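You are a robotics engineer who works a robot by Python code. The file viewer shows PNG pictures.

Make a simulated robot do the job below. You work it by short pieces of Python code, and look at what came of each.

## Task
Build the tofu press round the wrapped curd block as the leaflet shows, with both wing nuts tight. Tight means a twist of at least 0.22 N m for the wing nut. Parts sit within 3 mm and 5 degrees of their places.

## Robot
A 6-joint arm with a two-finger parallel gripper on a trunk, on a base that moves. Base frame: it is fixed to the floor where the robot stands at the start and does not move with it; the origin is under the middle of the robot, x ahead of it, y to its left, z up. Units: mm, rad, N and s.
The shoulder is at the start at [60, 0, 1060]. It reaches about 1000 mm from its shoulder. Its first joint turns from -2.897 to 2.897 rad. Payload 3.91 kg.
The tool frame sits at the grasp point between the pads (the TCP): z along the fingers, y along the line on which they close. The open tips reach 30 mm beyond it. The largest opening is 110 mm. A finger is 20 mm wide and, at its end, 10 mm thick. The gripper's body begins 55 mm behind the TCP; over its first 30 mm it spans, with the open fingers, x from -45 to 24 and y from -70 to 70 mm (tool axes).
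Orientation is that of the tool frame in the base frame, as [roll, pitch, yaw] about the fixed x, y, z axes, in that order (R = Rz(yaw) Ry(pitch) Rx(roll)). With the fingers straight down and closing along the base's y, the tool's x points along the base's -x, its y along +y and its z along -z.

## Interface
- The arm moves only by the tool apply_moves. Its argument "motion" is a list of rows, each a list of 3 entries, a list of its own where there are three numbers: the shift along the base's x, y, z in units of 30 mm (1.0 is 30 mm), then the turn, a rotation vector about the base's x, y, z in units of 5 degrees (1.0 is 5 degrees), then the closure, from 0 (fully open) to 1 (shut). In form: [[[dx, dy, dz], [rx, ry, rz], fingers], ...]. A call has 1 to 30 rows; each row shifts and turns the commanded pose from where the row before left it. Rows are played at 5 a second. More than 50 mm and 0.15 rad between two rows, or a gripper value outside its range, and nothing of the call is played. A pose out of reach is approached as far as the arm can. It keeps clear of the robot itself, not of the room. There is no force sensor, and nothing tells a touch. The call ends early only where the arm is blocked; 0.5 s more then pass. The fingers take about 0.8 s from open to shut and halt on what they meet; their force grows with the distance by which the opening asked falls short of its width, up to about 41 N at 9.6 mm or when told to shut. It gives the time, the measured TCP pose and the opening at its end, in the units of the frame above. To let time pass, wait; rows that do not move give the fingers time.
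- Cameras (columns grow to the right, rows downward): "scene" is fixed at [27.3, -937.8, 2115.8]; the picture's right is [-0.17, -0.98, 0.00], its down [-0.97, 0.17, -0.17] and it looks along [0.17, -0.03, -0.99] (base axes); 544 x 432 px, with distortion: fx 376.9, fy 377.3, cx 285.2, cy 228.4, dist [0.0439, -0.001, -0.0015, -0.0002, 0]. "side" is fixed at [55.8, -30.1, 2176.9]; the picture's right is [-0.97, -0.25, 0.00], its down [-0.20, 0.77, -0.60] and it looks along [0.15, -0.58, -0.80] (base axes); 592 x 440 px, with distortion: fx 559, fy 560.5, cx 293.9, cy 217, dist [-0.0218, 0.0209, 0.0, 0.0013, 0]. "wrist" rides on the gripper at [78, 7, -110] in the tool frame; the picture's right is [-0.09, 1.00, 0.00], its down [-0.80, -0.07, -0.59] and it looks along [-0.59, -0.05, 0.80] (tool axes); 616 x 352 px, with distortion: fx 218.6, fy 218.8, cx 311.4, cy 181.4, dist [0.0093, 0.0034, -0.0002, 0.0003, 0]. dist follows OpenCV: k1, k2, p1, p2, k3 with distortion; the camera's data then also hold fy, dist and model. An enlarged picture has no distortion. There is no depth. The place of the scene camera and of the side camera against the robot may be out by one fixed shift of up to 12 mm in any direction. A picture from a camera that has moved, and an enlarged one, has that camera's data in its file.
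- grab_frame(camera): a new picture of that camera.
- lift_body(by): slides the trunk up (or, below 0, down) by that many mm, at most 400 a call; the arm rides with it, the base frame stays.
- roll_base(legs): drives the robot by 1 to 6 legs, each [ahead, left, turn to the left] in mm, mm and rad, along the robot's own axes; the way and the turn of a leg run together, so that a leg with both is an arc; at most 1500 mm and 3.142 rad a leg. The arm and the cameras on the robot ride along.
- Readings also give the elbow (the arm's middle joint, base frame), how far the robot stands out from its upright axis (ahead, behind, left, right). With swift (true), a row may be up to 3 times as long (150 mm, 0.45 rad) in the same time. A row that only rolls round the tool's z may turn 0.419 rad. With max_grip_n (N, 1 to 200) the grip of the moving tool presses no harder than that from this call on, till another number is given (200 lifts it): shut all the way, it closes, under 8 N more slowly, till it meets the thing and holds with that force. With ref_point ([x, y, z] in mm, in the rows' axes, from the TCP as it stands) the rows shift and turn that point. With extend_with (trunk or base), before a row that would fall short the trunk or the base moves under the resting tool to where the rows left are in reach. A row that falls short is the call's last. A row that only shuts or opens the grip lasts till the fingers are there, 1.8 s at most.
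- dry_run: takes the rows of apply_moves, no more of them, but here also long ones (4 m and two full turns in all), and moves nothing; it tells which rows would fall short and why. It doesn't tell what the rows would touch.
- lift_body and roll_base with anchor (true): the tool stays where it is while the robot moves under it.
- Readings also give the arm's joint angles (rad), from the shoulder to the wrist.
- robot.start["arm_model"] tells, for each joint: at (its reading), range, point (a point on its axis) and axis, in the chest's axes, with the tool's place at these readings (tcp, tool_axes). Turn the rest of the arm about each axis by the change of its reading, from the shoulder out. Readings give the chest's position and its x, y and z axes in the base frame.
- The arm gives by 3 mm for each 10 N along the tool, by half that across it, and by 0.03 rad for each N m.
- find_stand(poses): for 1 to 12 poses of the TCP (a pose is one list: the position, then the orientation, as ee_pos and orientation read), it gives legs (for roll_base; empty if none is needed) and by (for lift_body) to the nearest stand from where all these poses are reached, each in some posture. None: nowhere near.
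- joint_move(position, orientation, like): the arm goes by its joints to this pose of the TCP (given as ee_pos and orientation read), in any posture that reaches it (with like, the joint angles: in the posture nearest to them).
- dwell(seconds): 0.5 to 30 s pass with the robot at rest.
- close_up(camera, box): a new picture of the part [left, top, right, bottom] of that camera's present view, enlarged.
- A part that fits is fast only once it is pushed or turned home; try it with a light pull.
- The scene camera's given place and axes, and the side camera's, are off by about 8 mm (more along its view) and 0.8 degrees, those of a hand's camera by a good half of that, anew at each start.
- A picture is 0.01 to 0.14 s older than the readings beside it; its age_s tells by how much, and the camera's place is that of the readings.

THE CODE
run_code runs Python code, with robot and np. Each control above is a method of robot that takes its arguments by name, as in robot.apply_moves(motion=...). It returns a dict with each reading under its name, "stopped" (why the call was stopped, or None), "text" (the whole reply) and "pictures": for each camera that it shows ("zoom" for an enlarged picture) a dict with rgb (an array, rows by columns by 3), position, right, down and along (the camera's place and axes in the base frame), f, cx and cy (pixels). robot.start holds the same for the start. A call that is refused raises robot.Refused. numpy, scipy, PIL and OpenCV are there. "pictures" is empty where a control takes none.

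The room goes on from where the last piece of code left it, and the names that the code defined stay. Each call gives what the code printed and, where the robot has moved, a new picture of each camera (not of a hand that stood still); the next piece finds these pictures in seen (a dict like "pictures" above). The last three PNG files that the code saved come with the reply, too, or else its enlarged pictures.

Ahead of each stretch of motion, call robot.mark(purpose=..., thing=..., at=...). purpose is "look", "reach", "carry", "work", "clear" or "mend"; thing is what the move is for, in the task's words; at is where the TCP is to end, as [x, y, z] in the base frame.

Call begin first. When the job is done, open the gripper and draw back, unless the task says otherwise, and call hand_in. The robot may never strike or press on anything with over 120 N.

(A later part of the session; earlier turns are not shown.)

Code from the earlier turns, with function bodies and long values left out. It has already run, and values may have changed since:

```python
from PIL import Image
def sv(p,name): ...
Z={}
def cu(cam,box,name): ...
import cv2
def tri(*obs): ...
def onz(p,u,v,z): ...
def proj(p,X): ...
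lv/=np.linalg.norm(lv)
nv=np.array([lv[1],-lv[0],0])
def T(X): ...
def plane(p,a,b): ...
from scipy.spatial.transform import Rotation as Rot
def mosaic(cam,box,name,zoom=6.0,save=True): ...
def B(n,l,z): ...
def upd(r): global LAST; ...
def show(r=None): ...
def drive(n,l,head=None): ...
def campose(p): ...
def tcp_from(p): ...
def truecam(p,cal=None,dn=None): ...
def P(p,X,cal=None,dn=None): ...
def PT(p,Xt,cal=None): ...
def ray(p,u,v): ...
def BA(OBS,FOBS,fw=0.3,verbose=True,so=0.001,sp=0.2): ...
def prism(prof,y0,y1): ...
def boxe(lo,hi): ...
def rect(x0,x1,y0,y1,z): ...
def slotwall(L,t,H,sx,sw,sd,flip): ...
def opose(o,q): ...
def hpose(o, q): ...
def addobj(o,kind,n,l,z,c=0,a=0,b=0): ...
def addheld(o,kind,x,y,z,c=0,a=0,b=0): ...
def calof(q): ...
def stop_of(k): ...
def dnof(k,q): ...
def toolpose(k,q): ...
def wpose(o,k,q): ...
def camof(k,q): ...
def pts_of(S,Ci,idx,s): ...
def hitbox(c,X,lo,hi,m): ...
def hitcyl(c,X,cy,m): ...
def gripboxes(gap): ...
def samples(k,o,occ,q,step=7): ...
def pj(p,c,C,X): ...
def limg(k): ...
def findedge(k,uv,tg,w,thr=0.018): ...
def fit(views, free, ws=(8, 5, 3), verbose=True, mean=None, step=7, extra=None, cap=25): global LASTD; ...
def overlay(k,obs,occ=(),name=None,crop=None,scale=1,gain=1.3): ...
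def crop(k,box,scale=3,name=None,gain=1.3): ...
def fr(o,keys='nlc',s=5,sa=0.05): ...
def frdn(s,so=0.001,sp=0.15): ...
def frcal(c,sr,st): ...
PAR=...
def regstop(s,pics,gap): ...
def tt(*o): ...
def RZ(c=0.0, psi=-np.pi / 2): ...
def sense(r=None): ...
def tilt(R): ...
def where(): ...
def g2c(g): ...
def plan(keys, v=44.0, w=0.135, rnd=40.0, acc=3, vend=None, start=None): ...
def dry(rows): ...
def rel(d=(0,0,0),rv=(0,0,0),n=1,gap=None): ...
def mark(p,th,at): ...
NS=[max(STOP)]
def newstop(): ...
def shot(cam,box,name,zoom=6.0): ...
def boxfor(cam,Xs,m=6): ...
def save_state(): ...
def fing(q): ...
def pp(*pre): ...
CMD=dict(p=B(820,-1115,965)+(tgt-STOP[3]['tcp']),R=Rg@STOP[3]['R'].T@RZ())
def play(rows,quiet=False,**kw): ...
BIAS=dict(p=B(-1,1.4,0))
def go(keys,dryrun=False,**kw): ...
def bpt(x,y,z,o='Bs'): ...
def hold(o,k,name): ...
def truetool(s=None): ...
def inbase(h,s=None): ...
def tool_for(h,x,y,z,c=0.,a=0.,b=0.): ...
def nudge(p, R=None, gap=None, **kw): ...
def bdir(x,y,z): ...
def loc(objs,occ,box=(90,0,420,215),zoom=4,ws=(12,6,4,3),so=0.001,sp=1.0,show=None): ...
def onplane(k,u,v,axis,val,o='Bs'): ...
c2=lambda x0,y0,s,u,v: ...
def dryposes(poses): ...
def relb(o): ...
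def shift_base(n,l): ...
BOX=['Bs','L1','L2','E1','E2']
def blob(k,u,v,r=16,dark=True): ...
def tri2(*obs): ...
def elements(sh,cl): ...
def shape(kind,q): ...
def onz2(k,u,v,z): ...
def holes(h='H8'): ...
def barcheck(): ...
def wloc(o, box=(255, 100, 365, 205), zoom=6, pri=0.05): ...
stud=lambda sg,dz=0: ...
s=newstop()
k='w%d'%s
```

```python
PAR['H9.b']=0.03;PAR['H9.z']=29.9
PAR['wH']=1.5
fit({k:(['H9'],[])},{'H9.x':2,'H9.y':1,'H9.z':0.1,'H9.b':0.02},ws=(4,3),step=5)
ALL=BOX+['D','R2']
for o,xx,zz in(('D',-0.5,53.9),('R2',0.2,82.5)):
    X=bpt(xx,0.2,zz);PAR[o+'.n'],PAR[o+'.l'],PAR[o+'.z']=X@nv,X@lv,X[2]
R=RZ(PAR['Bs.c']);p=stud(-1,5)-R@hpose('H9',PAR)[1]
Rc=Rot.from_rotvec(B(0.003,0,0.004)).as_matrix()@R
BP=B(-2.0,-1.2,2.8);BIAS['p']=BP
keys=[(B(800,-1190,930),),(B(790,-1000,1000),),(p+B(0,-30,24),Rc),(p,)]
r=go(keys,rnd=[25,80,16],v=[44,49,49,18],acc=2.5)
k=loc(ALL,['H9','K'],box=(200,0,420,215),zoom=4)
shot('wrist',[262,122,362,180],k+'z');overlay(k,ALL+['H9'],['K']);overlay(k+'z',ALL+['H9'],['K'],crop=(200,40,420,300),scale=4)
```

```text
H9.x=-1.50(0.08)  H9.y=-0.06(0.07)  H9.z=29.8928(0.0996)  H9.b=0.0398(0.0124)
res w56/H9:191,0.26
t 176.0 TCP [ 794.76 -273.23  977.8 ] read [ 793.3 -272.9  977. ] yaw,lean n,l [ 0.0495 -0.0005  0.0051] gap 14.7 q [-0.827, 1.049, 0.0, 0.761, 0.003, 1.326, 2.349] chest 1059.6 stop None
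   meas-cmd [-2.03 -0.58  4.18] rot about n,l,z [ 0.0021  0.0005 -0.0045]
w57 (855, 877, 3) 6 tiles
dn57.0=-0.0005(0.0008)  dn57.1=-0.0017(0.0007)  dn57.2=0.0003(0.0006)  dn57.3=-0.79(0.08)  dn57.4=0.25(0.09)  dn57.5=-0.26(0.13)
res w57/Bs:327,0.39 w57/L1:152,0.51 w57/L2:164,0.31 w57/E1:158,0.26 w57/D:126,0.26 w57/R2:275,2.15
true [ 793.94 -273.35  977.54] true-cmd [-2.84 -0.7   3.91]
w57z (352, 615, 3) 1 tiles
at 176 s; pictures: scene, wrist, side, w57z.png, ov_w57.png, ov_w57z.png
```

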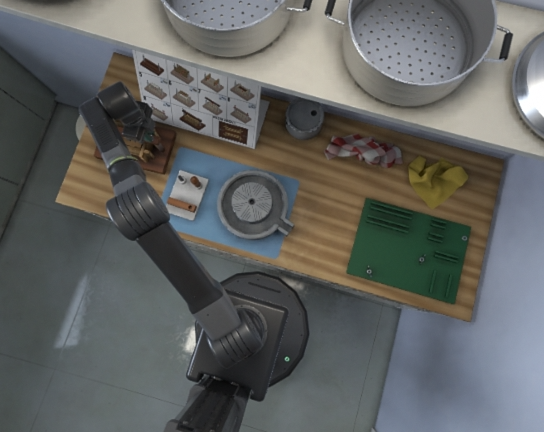

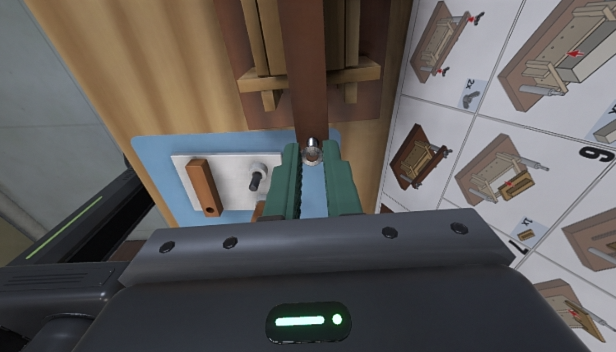

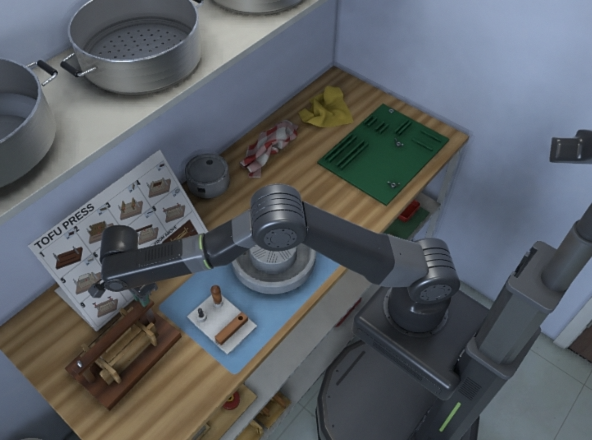

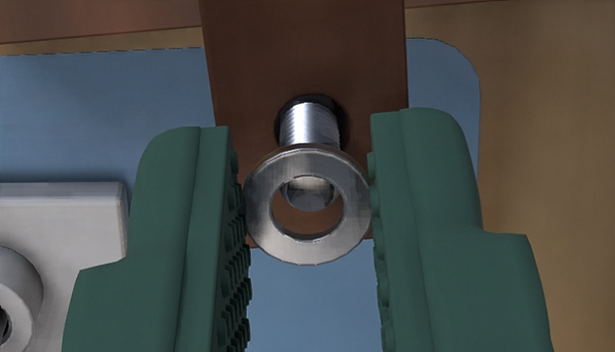

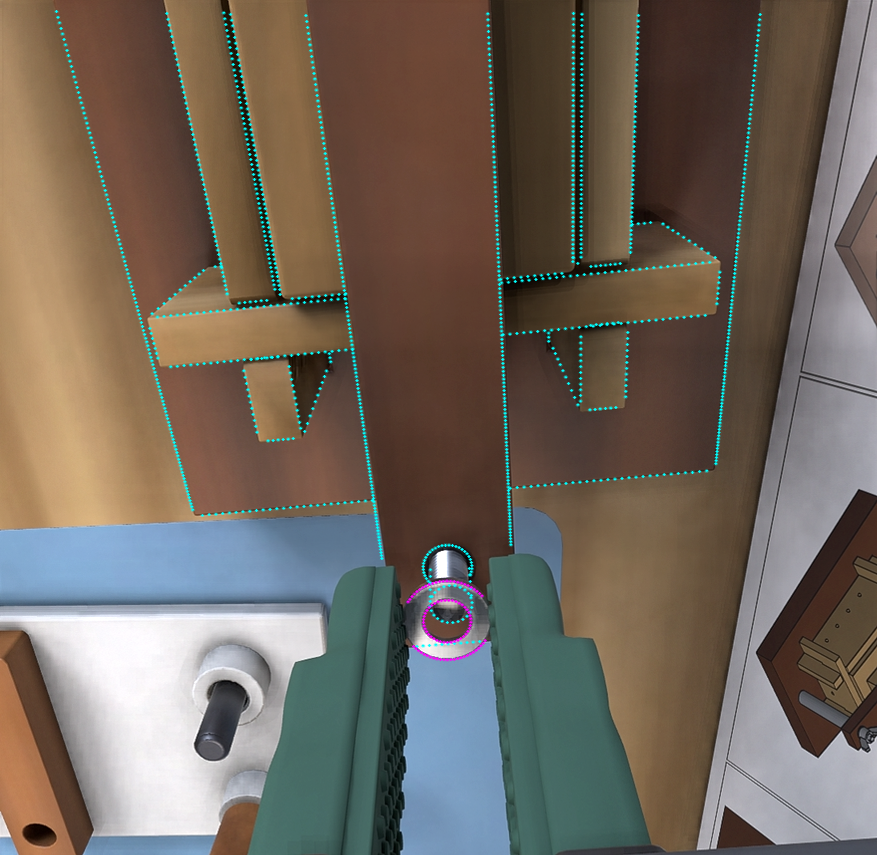

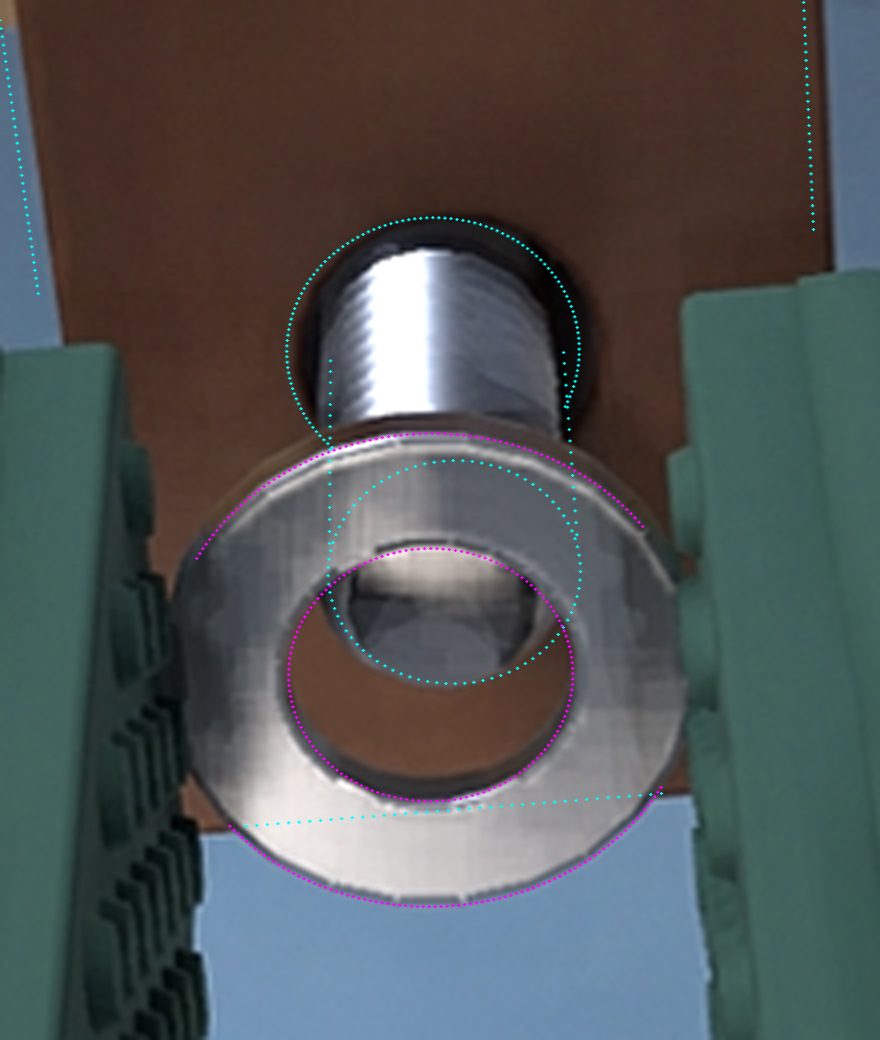

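```python
_shape2=shape
def shape(kind,q):
    if kind=='stud': return dict(cyls=[(0,0,-13,0,q['tr'])],circs=[(0,0,0,q['tr'])],trim=0.5)
    return _shape2(kind,q)
PAR['tr']=3.97
def ringmask(k,h,ro,ri,z0,z1,grow=3):
    R_,t_=wpose(h,k,PAR);c,C=camof(k,PAR);an=np.linspace(0,2*np.pi,48);circ=lambda r,z:pj(Z[k],c,C,np.c_[r*np.cos(an),r*np.sin(an),0*an+z]@R_.T+t_)
    sh=Z[k]['rgb'].shape[:2];m=np.zeros(sh,np.uint8);cv2.fillConvexPoly(m,cv2.convexHull(np.r_[circ(ro,z0),circ(ro,z1)].round().astype(np.int32)),1)
    a=np.zeros(sh,np.uint8);b=a.copy();cv2.fillPoly(a,[circ(ri,z0).round().astype(np.int32)],1);cv2.fillPoly(b,[circ(ri,z1).round().astype(np.int32)],1)
    return cv2.dilate((m&~(a&b)).astype(np.uint8),np.ones((2*grow+1,2*grow+1),np.uint8))>0
def studrel(k,h,sg,ro=8,ri=4.25,H=1.5):
    X=stud(sg);addobj('St','stud',X@nv,X@lv,X[2]);Z[k].pop('mask',None)
    fit({k:([h],[])},{h+'.x':0.3,h+'.y':0.2,h+'.b':0.01},ws=(4,3),step=5,verbose=False)
    Z[k]['mask']=ringmask(k,h,ro,ri,0,H)
    fit({k:(['St'],[])},fr('St','nl',0.6),ws=(7,4,3),step=3,verbose=False);n_=[len(r_) for r_ in LASTD[1]]
    overlay(k,['St'],crop=(200,40,420,300),scale=4);Z[k].pop('mask')
    R_,t_=wpose(h,k,PAR);d=t_-opose('St',PAR)[1];Rb,_=opose('Bs',PAR)
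    print(h,np.round([PAR[h+'.'+c] for c in 'xyzb'],3),'stud-model',(Rb.T@(opose('St',PAR)[1]-X)).round(2),n_,'=> part-stud (base x,y,z)',(Rb.T@d).round(2));return Rb.T@d
fit({k:(ALL,['H9','K'])},{**frdn(57,0.001,1),**fr('R2','nlc',0.7,0.003)},ws=(5,3),verbose=False);relb('R2')
d=studrel(k+'z','H9',-1)
```

```text
R2 in base [ 0.45 -0.29 82.5 ] [ 0.      0.     -0.0014]
H9 [-1.428 -0.047 29.893  0.039] stud-model [-0.02  0.26  0.  ] [51] => part-stud (base x,y,z) [0.79 0.38 6.1 ]
at 176 s; pictures: ov_w57z.png
```

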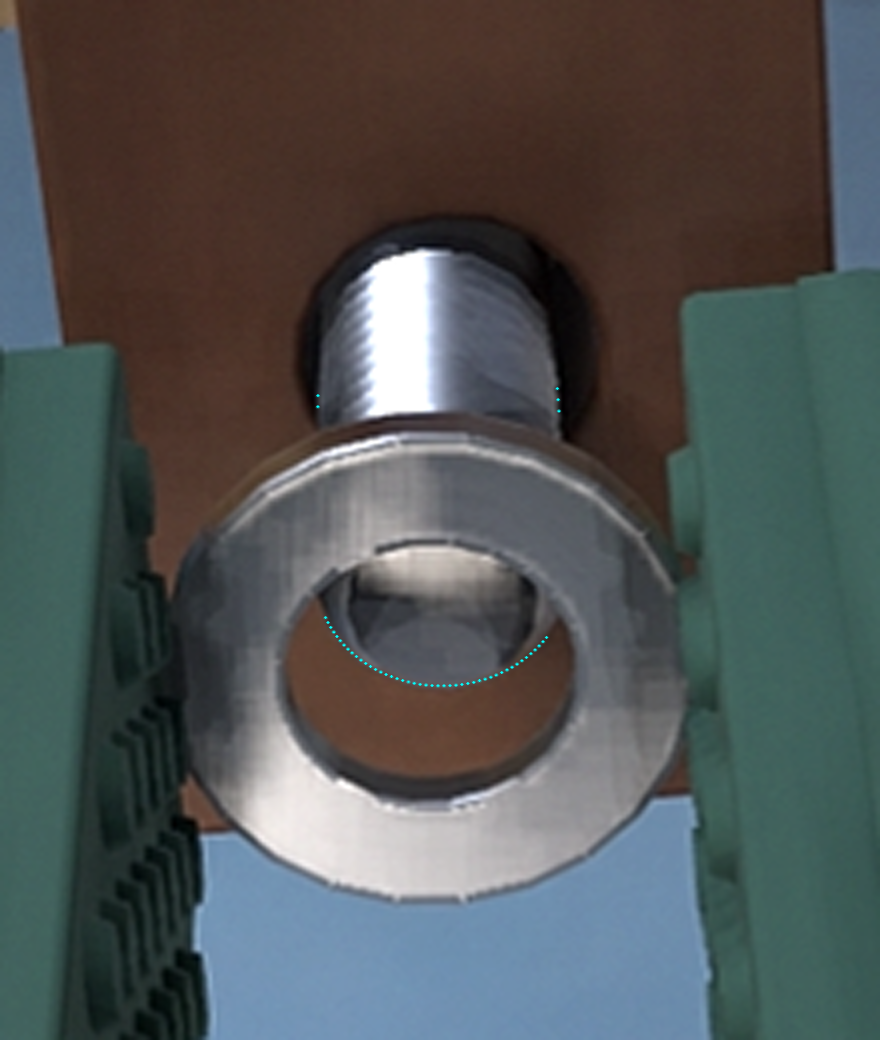

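```python
def fine(h,sg,**kw):
    k=loc(ALL,[h,'K'],box=(200,0,420,215),zoom=4,ws=(10,5,3));mosaic('wrist',[262,122,362,180],k+'z',6,save=False)['stop']=NS[0]
    return studrel(k+'z',h,sg,**kw)
mark('work','washer',stud(-1,17))
r=play(rel(bdir(-0.45,-0.2,-4.2),n=2))
d=fine('H9',-1)
```

```text
t 176.6 TCP [ 794.87 -271.7   972.45] read [ 794.1 -273.6  972. ] yaw,lean n,l [ 0.0493 -0.0007  0.0032] gap 14.7 q [-0.827, 1.056, 0.0, 0.763, 0.003, 1.319, 2.347] chest 1059.6 stop None
   meas-cmd [-2.13  1.39  3.03] rot about n,l,z [ 0.0002  0.0008 -0.0047]
w58 (855, 877, 3) 6 tiles
dn58.0=0.0000(0.0008)  dn58.1=-0.0010(0.0007)  dn58.2=0.0005(0.0006)  dn58.3=-0.95(0.07)  dn58.4=-1.50(0.08)  dn58.5=-0.08(0.13)
res w58/Bs:336,0.51 w58/L1:156,0.50 w58/L2:171,0.27 w58/E1:160,0.36 w58/D:130,0.55 w58/R2:287,0.54
true [ 794.68 -273.47  972.38] true-cmd [-2.33 -0.38  2.95]
w58z (352, 615, 3) 1 tiles
H9 [-1.407 -0.036 29.893  0.038] stud-model [0.45 0.24 0.  ] [45] => part-stud (base x,y,z) [ 0.14 -0.19  0.94]
at 177 s; pictures: scene, wrist, side, ov_w58z.png
```

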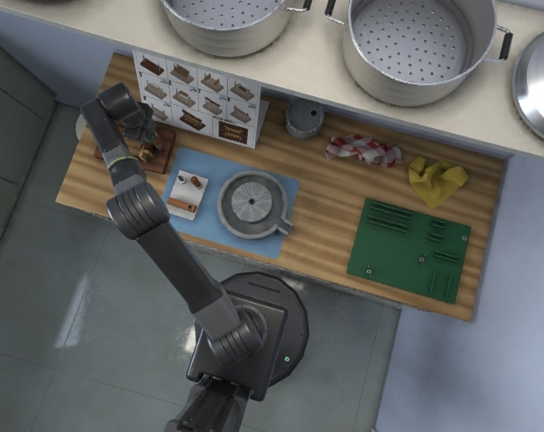

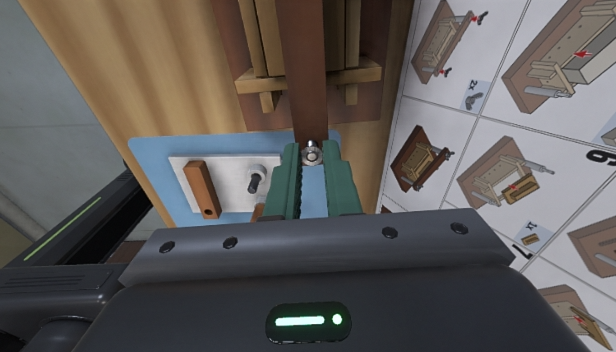

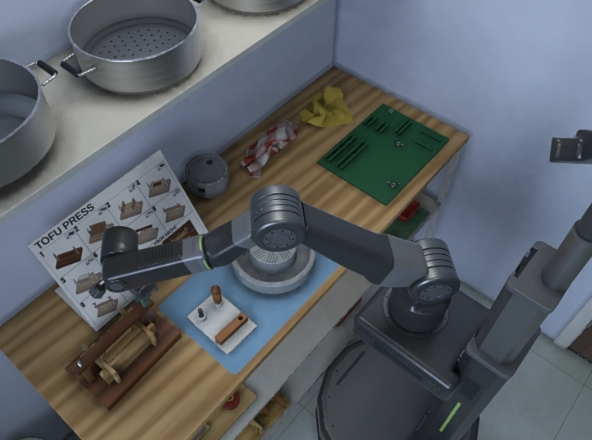

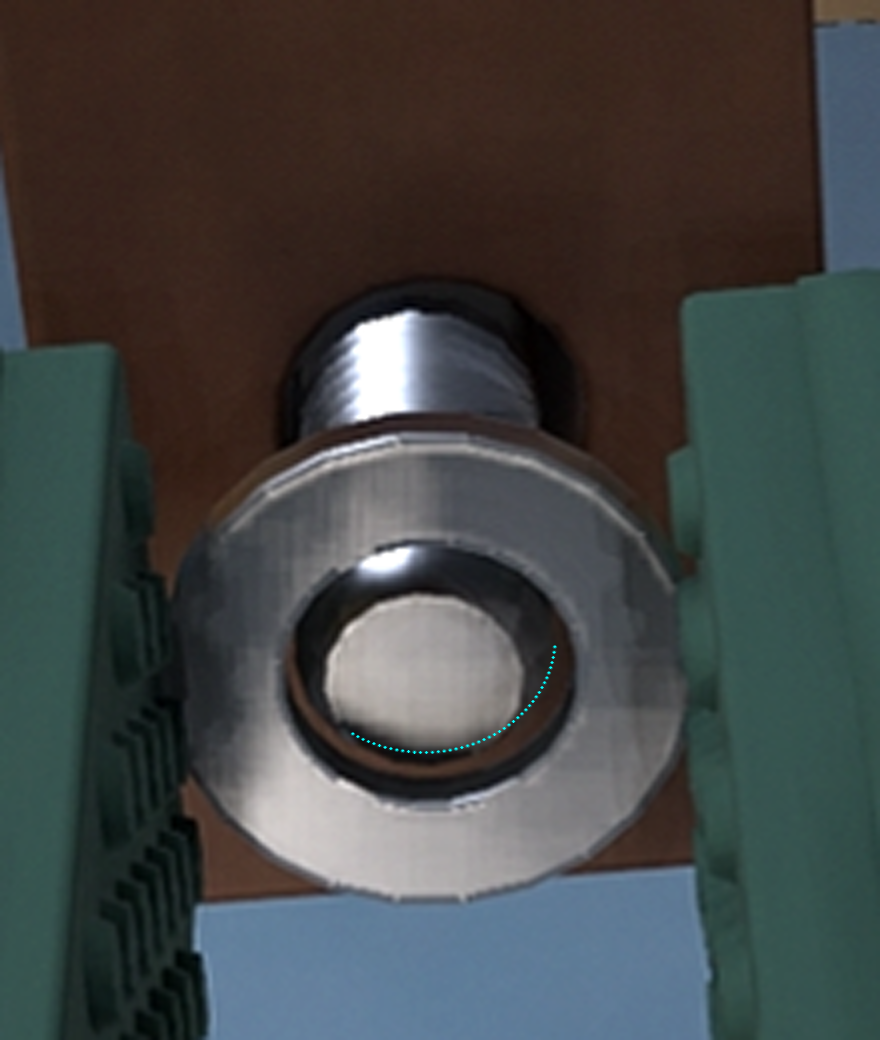

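```python
_shape3=shape
def shape(kind,q):
    if kind=='tip': return dict(circs=[(0,0,0,q['tq'])])
    return _shape3(kind,q)
PAR['tq']=3.0
for nme,sg in(('TL',1),('TR',-1)):
    X=stud(sg,0.9);addobj(nme,'tip',X@nv,X@lv,X[2])
ims=[]
for k_,o in(('w17','TL'),('w18','TL'),('w21','TL'),('w21','TR'),('w24','TR'),('w25','TR'),('w26','TR'),('w58z','TR')):
    c,C=camof(k_,PAR);uv=pj(Z[k_],c,C,opose(o,PAR)[1]);x0,y0=int(uv[0])-40,int(uv[1])-40
    pad=cv2.copyMakeBorder(Z[k_]['rgb'],50,50,50,50,cv2.BORDER_CONSTANT);im=cv2.resize(np.clip(pad[y0+50:y0+130,x0+50:x0+130]*1.4,0,255).astype(np.uint8),None,fx=4,fy=4,interpolation=cv2.INTER_CUBIC)
    an=np.linspace(0,2*np.pi,30);q_=pj(Z[k_],c,C,opose(o,PAR)[1]+np.c_[3*np.cos(an),3*np.sin(an),0*an])
    for u,v in q_:cv2.circle(im,(int(round((u-x0+.5)*4-.5)),int(round((v-y0+.5)*4-.5))),1,(0,255,255),-1)
    ims.append(im)
Image.fromarray(np.vstack([np.hstack(ims[:4]),np.hstack(ims[4:])])).save('tips.png')
```

```text
at 177 s; pictures: tips.png
```

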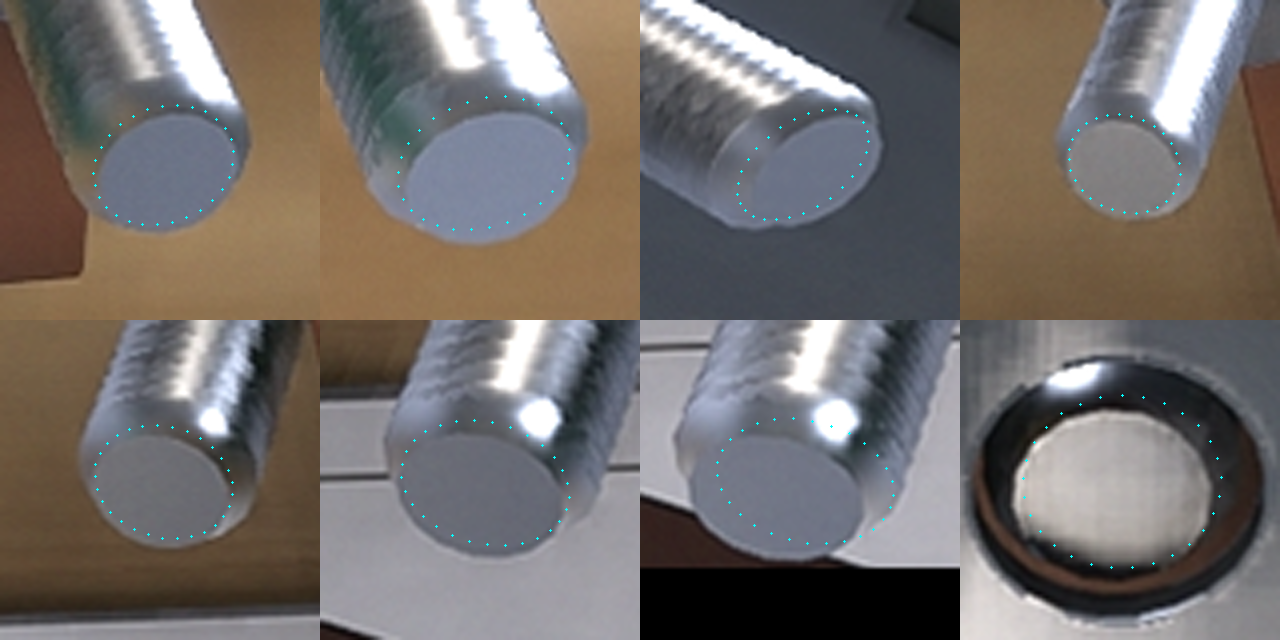

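```python
TIPZ=1.4
r=play(rel(bdir(-0.35,0.1,-0.3))+rel((0,0,-3),n=2))
k=loc(ALL,['H9','K'],box=(200,0,420,215),zoom=4,ws=(10,5,3));mosaic('wrist',[262,122,362,180],k+'z',6,save=False)['stop']=NS[0]
fit({k+'z':(['H9'],[])},{'H9.x':0.3,'H9.y':0.2,'H9.b':0.1},ws=(6,4,3),step=5)
Rb,tb=opose('Bs',PAR);print((Rb.T@(wpose('H9',k,PAR)[1]-stud(-1,TIPZ))).round(2))
overlay(k+'z',['H9'],crop=(200,40,420,300),scale=4)
```

```text
t 177.5 TCP [ 793.48 -274.35  969.05] read [ 794.5 -274.4  969.6] yaw,lean n,l [ 0.0482 -0.0019  0.0046] gap 14.7 q [-0.826, 1.056, 0.0, 0.77, 0.003, 1.311, 2.347] chest 1059.6 stop None
   meas-cmd [-3.45 -0.9   2.92] rot about n,l,z [ 0.0016  0.0019 -0.0058]
w59 (855, 877, 3) 6 tiles
dn59.0=-0.0004(0.0008)  dn59.1=-0.0014(0.0007)  dn59.2=0.0009(0.0005)  dn59.3=0.90(0.07)  dn59.4=-0.61(0.08)  dn59.5=0.16(0.12)
res w59/Bs:340,0.61 w59/L1:156,0.66 w59/L2:172,0.20 w59/E1:163,0.25 w59/D:129,0.55 w59/R2:283,0.52
true [ 794.55 -274.51  969.21] true-cmd [-2.37 -1.06  3.09]
w59z (352, 615, 3) 1 tiles
H9.x=-1.36(0.06)  H9.y=-0.0006(0.0739)  H9.b=0.0231(0.0165)
res w59z/H9:190,0.47
[-0.36  0.21 -3.62]
at 177 s; pictures: scene, wrist, side, ov_w59z.png
```

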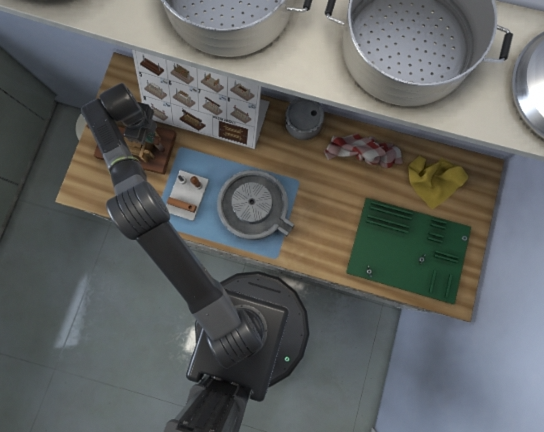

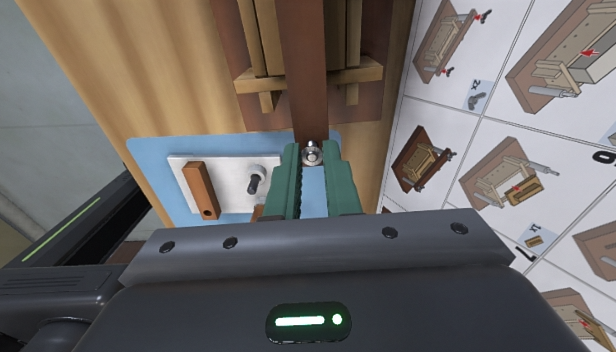

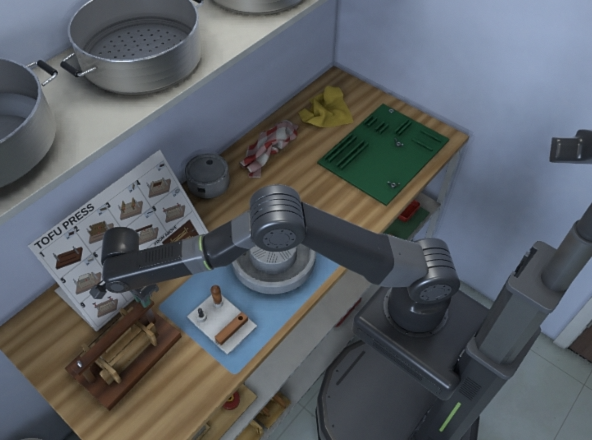

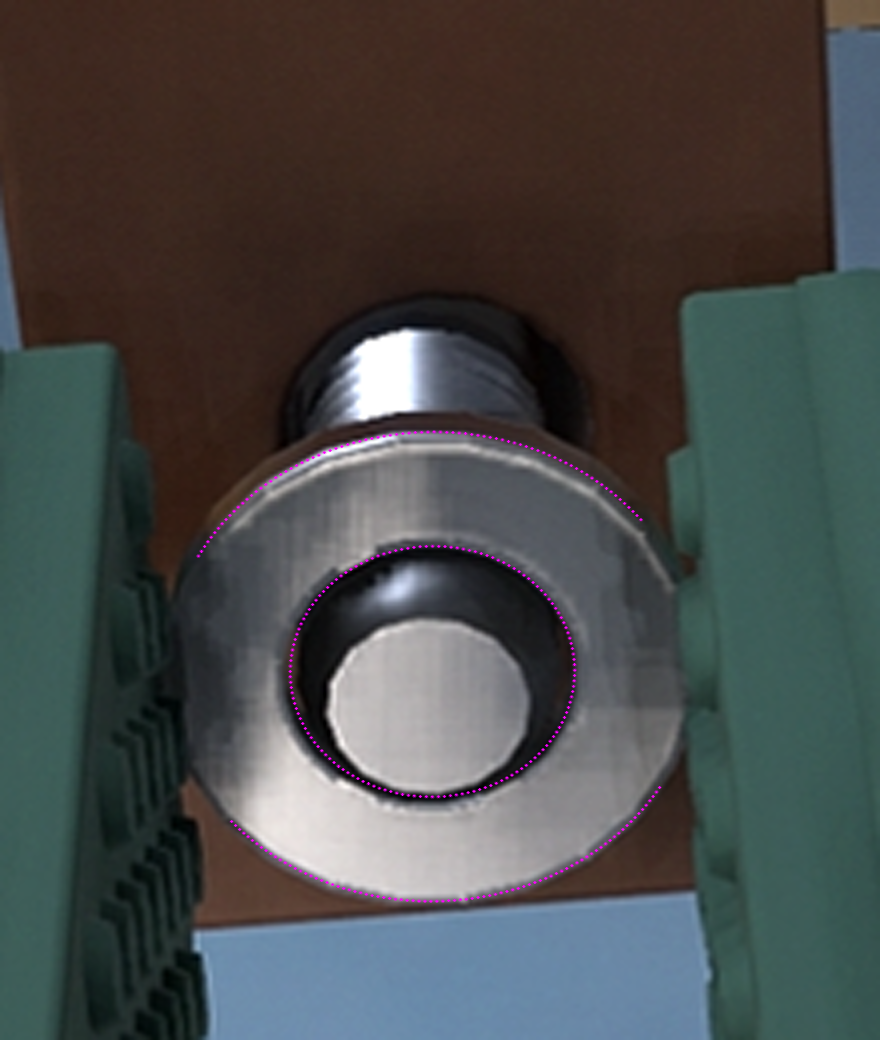

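```python
r=play(rel(bdir(0.15,0,-12.2),n=4))
k=loc(ALL,['H9','K'],box=(200,0,420,215),zoom=4,ws=(10,5,3));mosaic('wrist',[262,122,362,180],k+'z',6,save=False)['stop']=NS[0]
print((Rb.T@(wpose('H9',k,PAR)[1]-tb)).round(2))
overlay(k+'z',['H9'],crop=(200,60,420,320),scale=4)
```

```text
t 178.5 TCP [ 794.41 -274.65  958.52] read [ 793.6 -275.   957.1] yaw,lean n,l [ 0.0506 -0.002   0.0037] gap 14.7 q [-0.826, 1.068, 0.0, 0.78, 0.003, 1.288, 2.347] chest 1059.6 stop None
   meas-cmd [-2.51 -1.35  4.59] rot about n,l,z [ 0.0007  0.002  -0.0034]
w60 (855, 877, 3) 6 tiles
dn60.0=-0.0002(0.0008)  dn60.1=-0.0011(0.0007)  dn60.2=-0.0002(0.0005)  dn60.3=0.10(0.06)  dn60.4=-0.03(0.07)  dn60.5=-0.94(0.11)
res w60/Bs:346,0.79 w60/L1:168,0.45 w60/L2:182,0.36 w60/E1:170,0.44 w60/D:139,0.62 w60/R2:266,0.70
true [ 794.51 -274.63  957.58] true-cmd [-2.4  -1.34  3.65]
w60z (352, 615, 3) 1 tiles
[-102.34    0.26   97.03]
at 179 s; pictures: scene, wrist, side, ov_w60z.png
```

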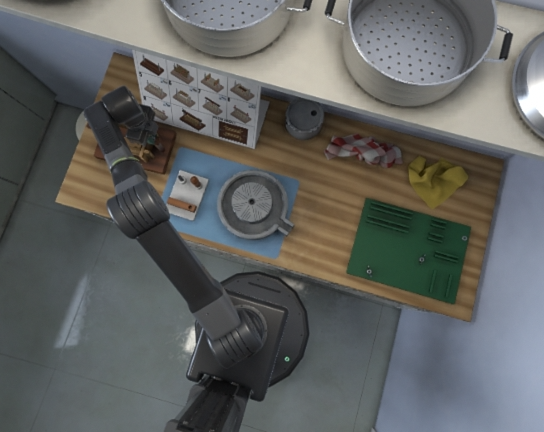

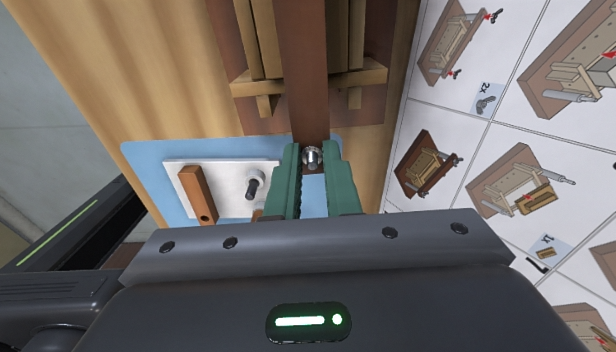

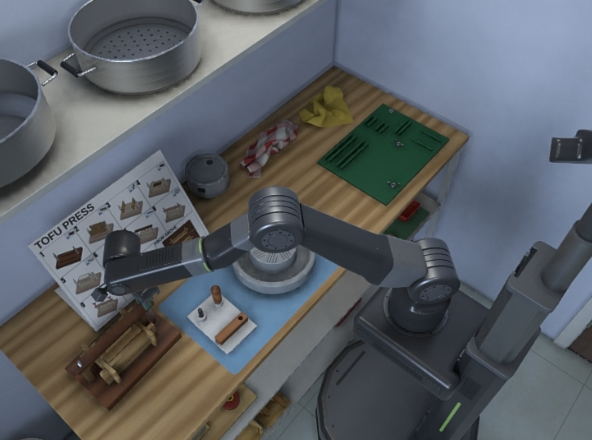

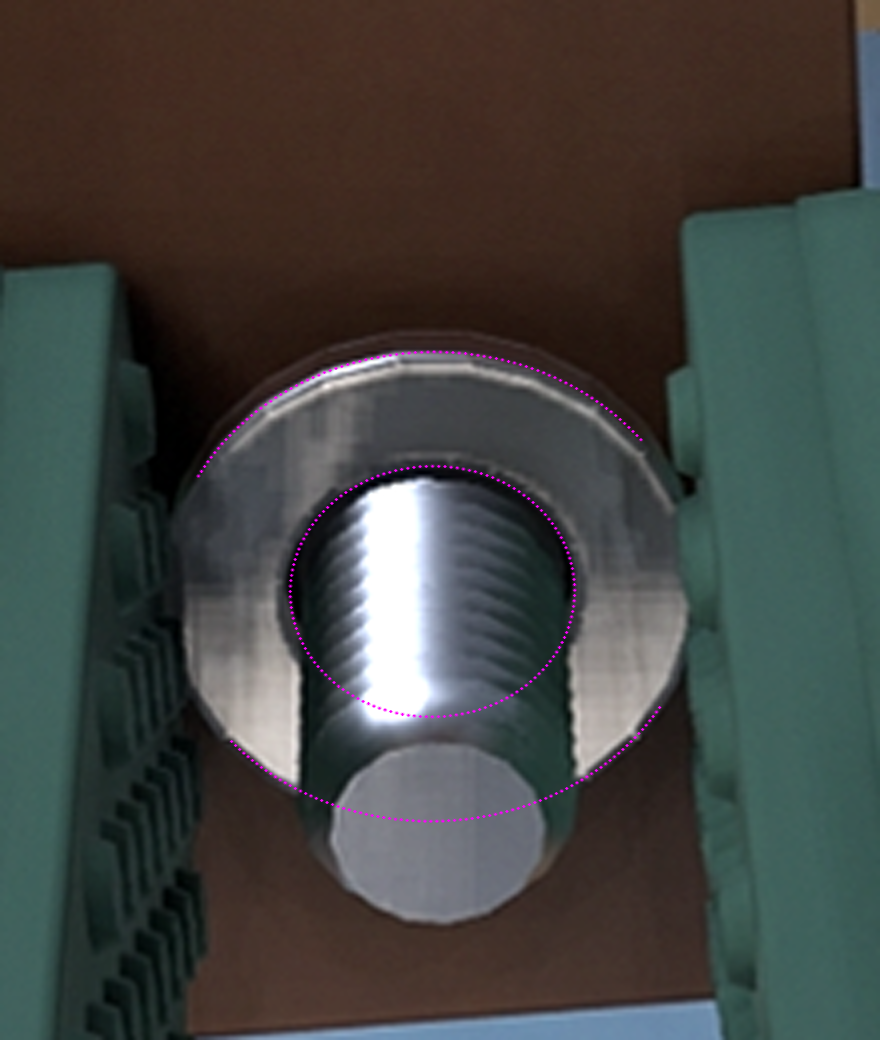

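```python
here=CMD['p']+BIAS['p']
mark('clear','washer',here+[0,0,45])
play(rel(gap=28),quiet=True)
r=play(plan([(CMD['p']+[0,0,42],)],start=(CMD['p'],CMD['R']),v=22,acc=1.5))
k=loc(ALL,['K'],box=(200,0,420,215),zoom=4,ws=(10,5,3));mosaic('wrist',[262,95,362,153],k+'z',6,save=False)['stop']=NS[0]
X=bpt(-PAR['px'],0,96);addobj('WR','washer',X@nv,X@lv,X[2]);overlay(k+'z',['WR'],['Bs'],crop=(200,40,420,300),scale=4)
tgt=B(PAR['W2.n'],PAR['W2.l'],PAR['mat.z']+30)
mark('reach','washer',tgt)
shift_base(221,-828)
```

```text
t 180.4 TCP [ 795.29 -273.97  999.57] read [ 795.5 -274.1 1000.3] yaw,lean n,l [ 0.0497 -0.0011  0.003 ] gap 27.9 q [-0.827, 1.028, 0.0, 0.738, 0.003, 1.372, 2.347] chest 1059.6 stop None
   meas-cmd [-1.63 -0.67  3.64] rot about n,l,z [-0.      0.0011 -0.0043]
w61 (855, 877, 3) 6 tiles
dn61.0=0.0001(0.0008)  dn61.1=-0.0009(0.0007)  dn61.2=0.0001(0.0006)  dn61.3=-0.73(0.09)  dn61.4=0.39(0.11)  dn61.5=-0.14(0.16)
res w61/Bs:296,0.49 w61/L1:137,0.44 w61/L2:149,0.23 w61/E1:144,0.30 w61/D:112,0.49 w61/R2:346,0.60
true [ 794.46 -273.93  999.43] true-cmd [-2.46 -0.64  3.5 ]
w61z (352, 615, 3) 1 tiles
leg [ -0.34008912 -93.54715   ] 0.00045906232826326
t 181.8 ee [552.3, -678.0, 998.9] T [ 793.5 -367.5  998.9] ori [-3.139, -0.003, 1.169] gap 27.9 q [-0.827, 1.028, 0.0, 0.738, 0.003, 1.372, 2.347] base [-167.4, -846.8, -0.453] chestz 1060.5 stopped None
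base T [ 220.6 -834.5    0. ]
turned 0.0009
t 181.8 TCP [ 793.12 -366.4  1000.07] read [ 793.5 -367.5  998.9] yaw,lean n,l [ 0.0506 -0.0015  0.0017] gap 27.9 q [-0.827, 1.028, 0.0, 0.738, 0.003, 1.372, 2.347] chest 1060.5 stop None
at 182 s; pictures: scene, wrist, side, ov_w61z.png
```

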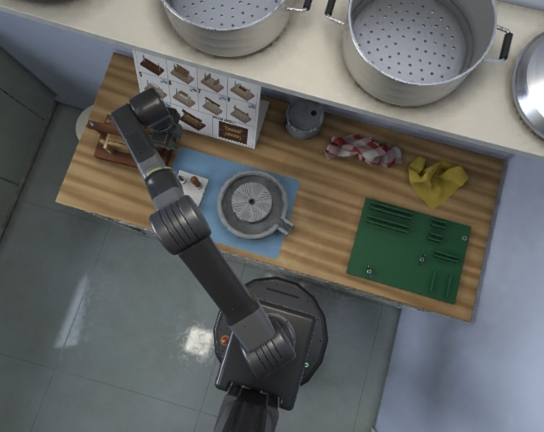

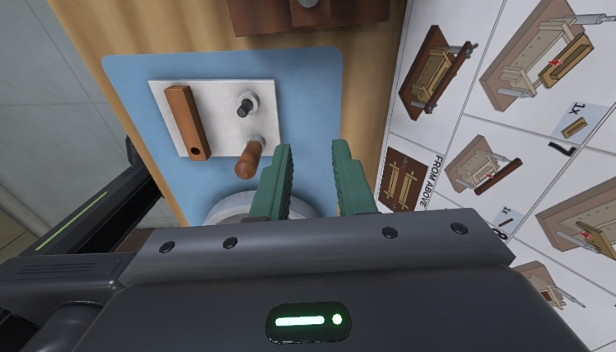

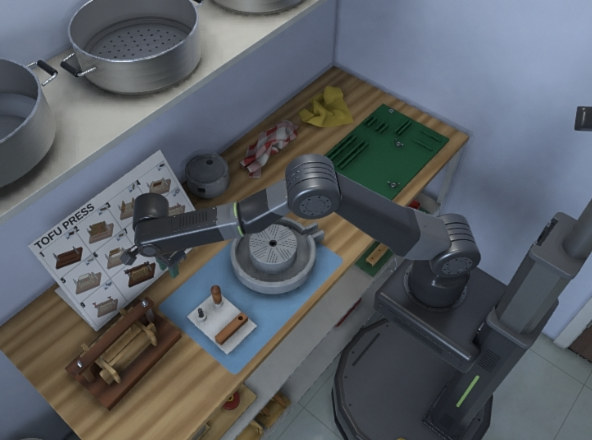

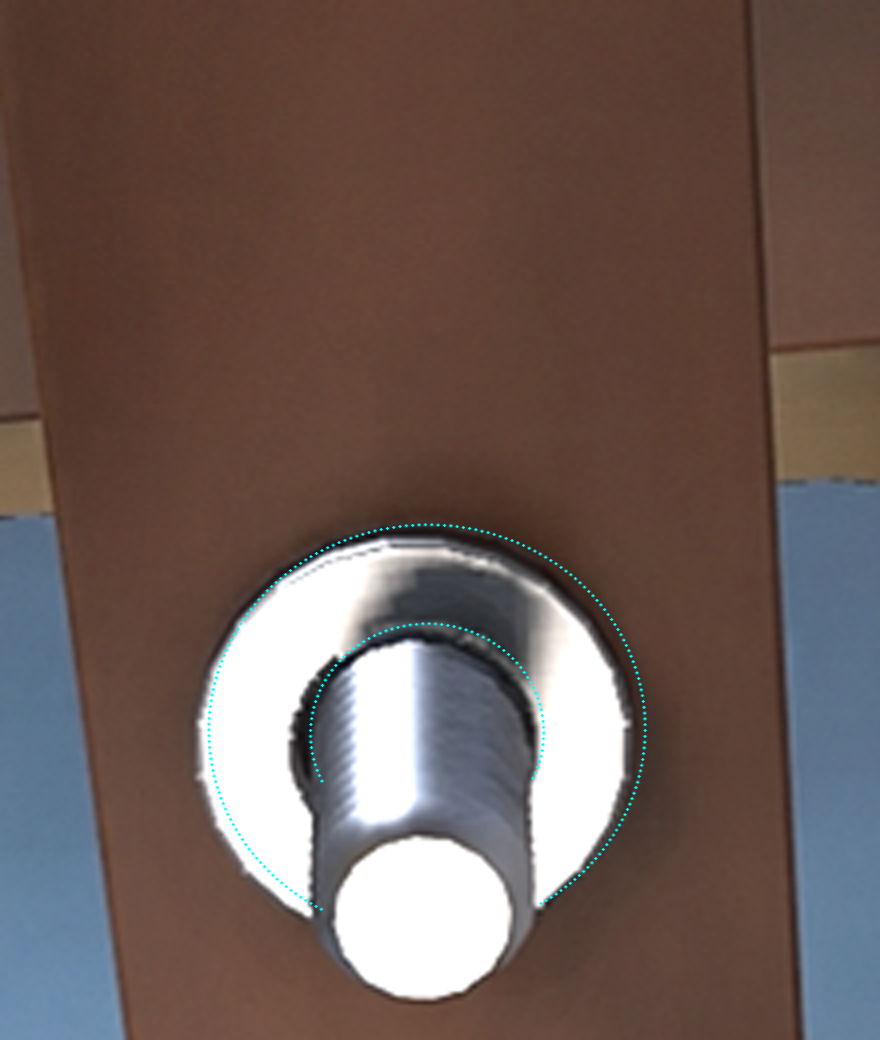

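```python
BM=B(-1.5,-0.3,3.6);BIAS['p']=BM
Rg=Rot.from_rotvec(B(0.0,-0.002,0)).as_matrix()@RZ(0.005)
keys=[(B(790,-1250,965),Rg),(tgt+B(0,0,68),),(tgt+B(0,0,17),)]
go(keys,dryrun=True,rnd=[70,25],v=[49,44,22],acc=2.5)
r=go(keys,rnd=[70,25],v=[49,44,22],acc=2.5)
PAR['wH']=1.5
k=wloc('W2');overlay(k,['W2'],scale=1.5)
```

```text
26 rows: every row is in reach
t 188.2 TCP [  793.32 -1383.26   856.77] read [  794.2 -1383.7   856.5] yaw,lean n,l [-0.0005 -0.0002 -0.0009] gap 27.9 q [0.737, 1.361, 0.0, 0.454, -0.002, 1.323, 0.836] chest 1061.2 stop None
   meas-cmd [-3.45 -0.29  3.23] rot about n,l,z [-0.0009  0.0022 -0.0055]
w62 (629, 659, 3) 4 tiles
dn62.3=2.01(0.16)  dn62.4=-0.23(0.28)  dn62.5=-0.21(0.61)
res w62/W2:231,0.15
true [  795.2 -1382.6   856.6] true-cmd [-1.5  0.4  3. ] W2 in tool frame [-0.64  0.04 46.42]
at 188 s; pictures: scene, wrist, side, ov_w62.png
```

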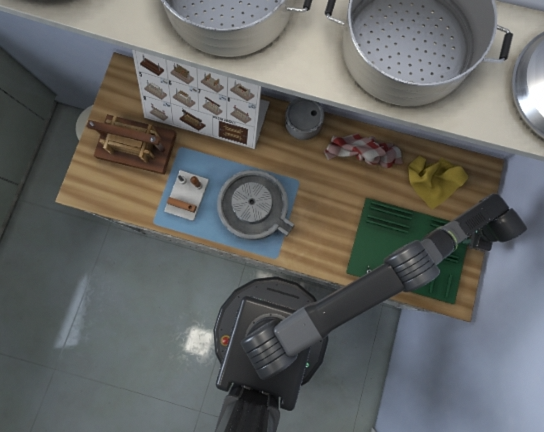

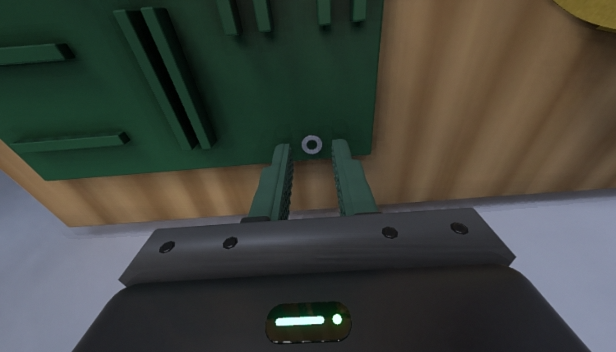

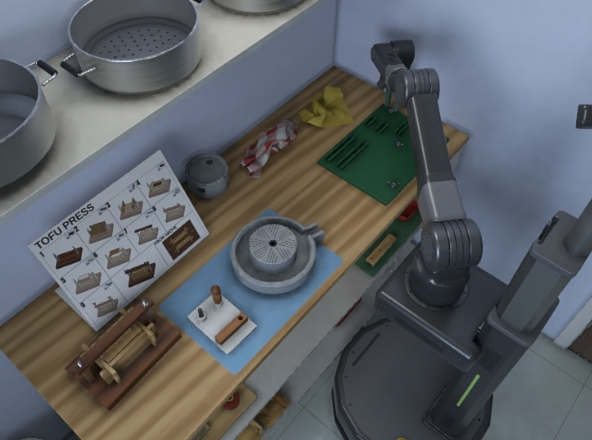

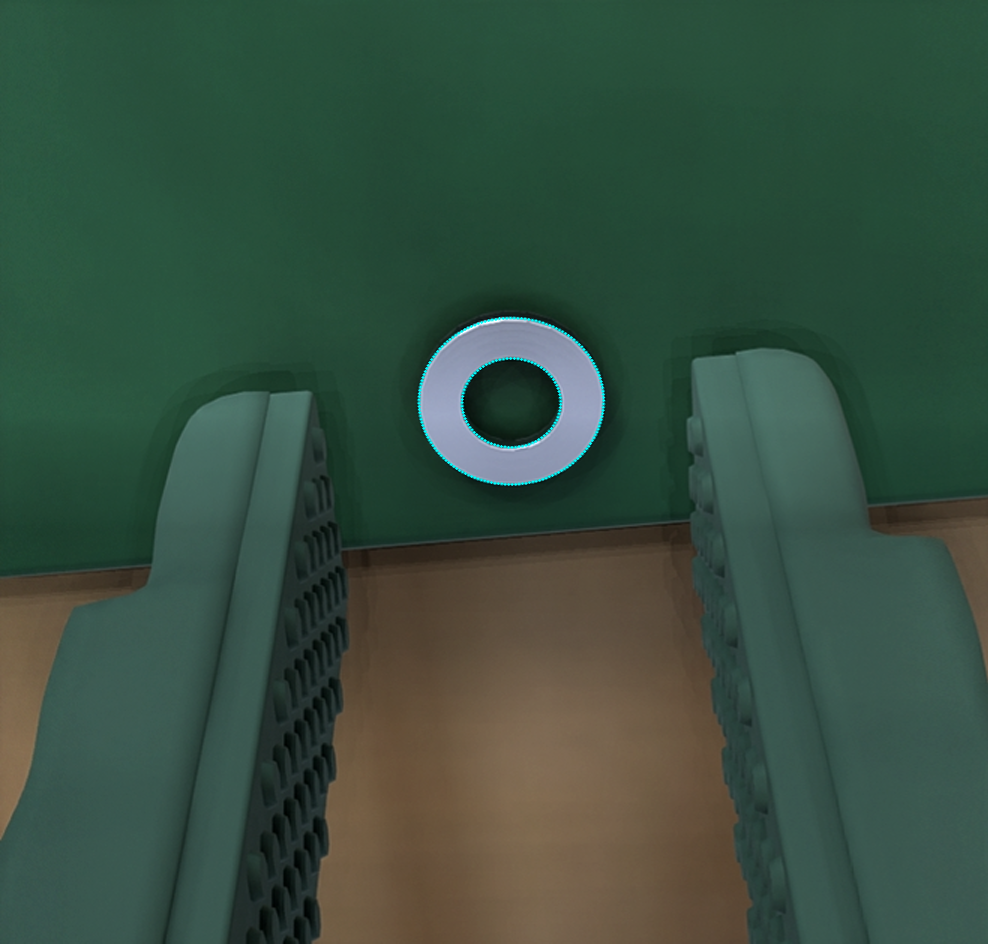

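```python
r=play(rel((0,-0.4,-6.5))+rel((0,0,-6.5))+rel((0,0,-3.2))+rel((0,0,-1.4)))
k=wloc('W2',box=(260,120,362,200))
r=play(rel(gap=0),max_grip_n=12)
s=newstop();k='w%d'%s;mosaic('wrist',[262,122,362,180],k,6,save=False)['stop']=s
addheld('HA','washer',-0.5,0,29.9)
fit({k:(['HA'],[])},{'HA.x':2,'HA.y':1,'HA.z':0.1,'HA.b':0.05},ws=(14,6,3),step=5);overlay(k,['HA'],crop=(200,80,420,320),scale=4)
```

```text
t 189.2 TCP [  793.93 -1384.79   839.9 ] read [  793.4 -1384.1   839.8] yaw,lean n,l [ 0.0005 -0.0013 -0.0025] gap 27.8 q [0.738, 1.388, 0.0, 0.445, -0.002, 1.307, 0.834] chest 1061.3 stop None
   meas-cmd [-2.83 -1.42  3.96] rot about n,l,z [-0.0025  0.0033 -0.0045]
w63 (480, 615, 3) 2 tiles
dn63.3=1.24(0.17)  dn63.4=0.38(0.28)  dn63.5=0.01(0.56)
res w63/W2:253,0.17
true [  794.9 -1383.9   839.9] true-cmd [-1.9 -0.5  4. ] W2 in tool frame [ 0.71  0.42 29.76]
t 190.8 TCP [  794.42 -1383.45   841.47] read [  793.  -1385.6   839.8] yaw,lean n,l [ 0.0018 -0.0003  0.0005] gap 14.4 q [0.738, 1.389, 0.0, 0.44, 0.0, 1.311, 0.834] chest 1061.2 stop None
   meas-cmd [-2.35 -0.08  5.52] rot about n,l,z [ 0.0005  0.0023 -0.0032]
w64 (352, 615, 3) 1 tiles
HA.x=-1.47(0.10)  HA.y=0.38(0.11)  HA.z=29.8989(0.0999)  HA.b=0.0076(0.0208)
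res w64/HA:77,1.06
at 191 s; pictures: scene, wrist, side, ov_w64.png
```

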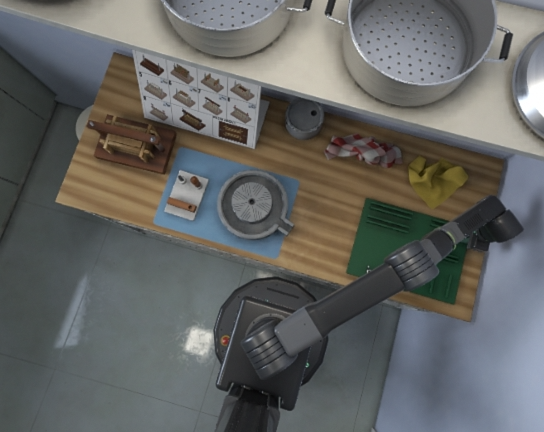

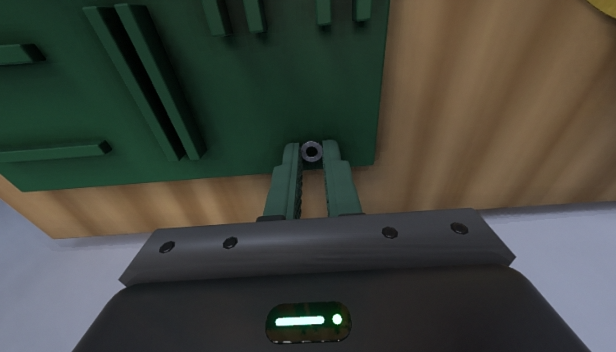

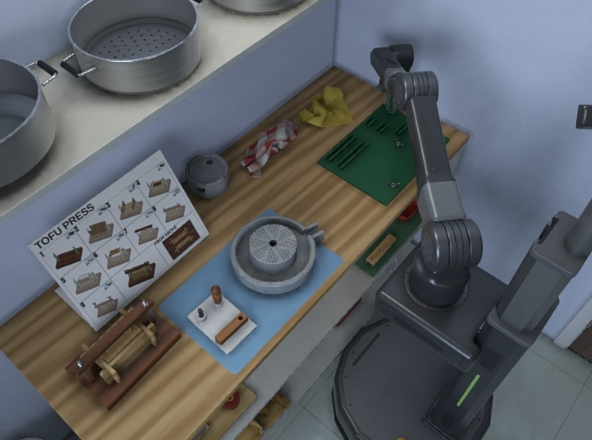

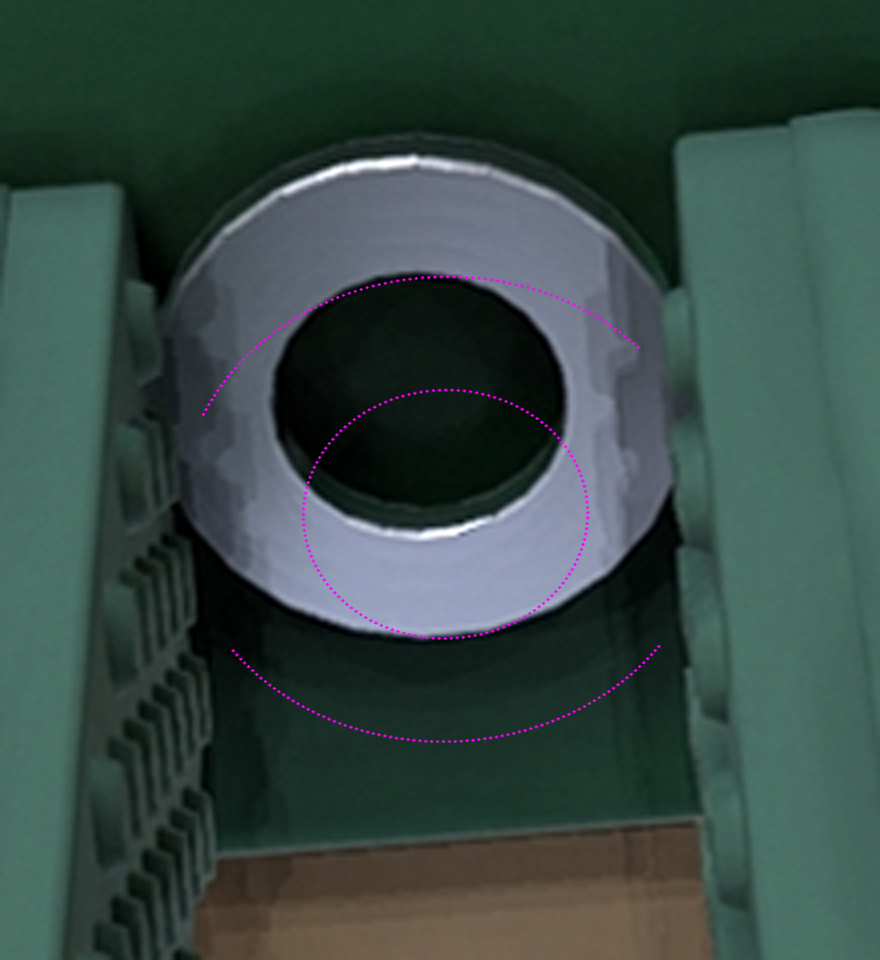

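```python
PAR['HA.x']=2.3;PAR['HA.y']=0
fit({k:(['HA'],[])},{'HA.x':2,'HA.y':1,'HA.z':0.1,'HA.b':0.05},ws=(8,5,3),step=5)
mark('carry','washer',stud(1,17))
here=CMD['p']+BIAS['p']
r=go([([here[0],here[1],900],),(B(790,-1300,965),)],rnd=[30],v=[40,44],acc=2.5)
s=newstop();k='w%d'%s;mosaic('wrist',[262,122,362,180],k,6,save=False)['stop']=s
fit({k:(['HA'],[])},{'HA.x':2,'HA.y':1,'HA.z':0.1,'HA.b':0.05},ws=(8,5,3),step=5);overlay(k,['HA'],crop=(200,80,420,320),scale=4)
```

```text
HA.x=2.40(0.08)  HA.y=-0.09(0.07)  HA.z=29.8964(0.0998)  HA.b=0.0176(0.0159)
res w64/HA:189,0.41
t 192.4 TCP [  789.85 -1299.27   963.12] read [  790.9 -1300.    963.2] yaw,lean n,l [ 0.0014 -0.0013 -0.0015] gap 14.4 q [0.651, 1.065, 0.0, 0.771, -0.002, 1.304, 0.922] chest 1061.2 stop None
   meas-cmd [-1.65  0.43  1.72] rot about n,l,z [-0.0015  0.0033 -0.0036]
w65 (352, 615, 3) 1 tiles
HA.x=2.38(0.08)  HA.y=-0.08(0.07)  HA.z=29.8940(0.0998)  HA.b=0.0198(0.0160)
res w65/HA:189,0.47
at 192 s; pictures: scene, wrist, side, ov_w65.png
```

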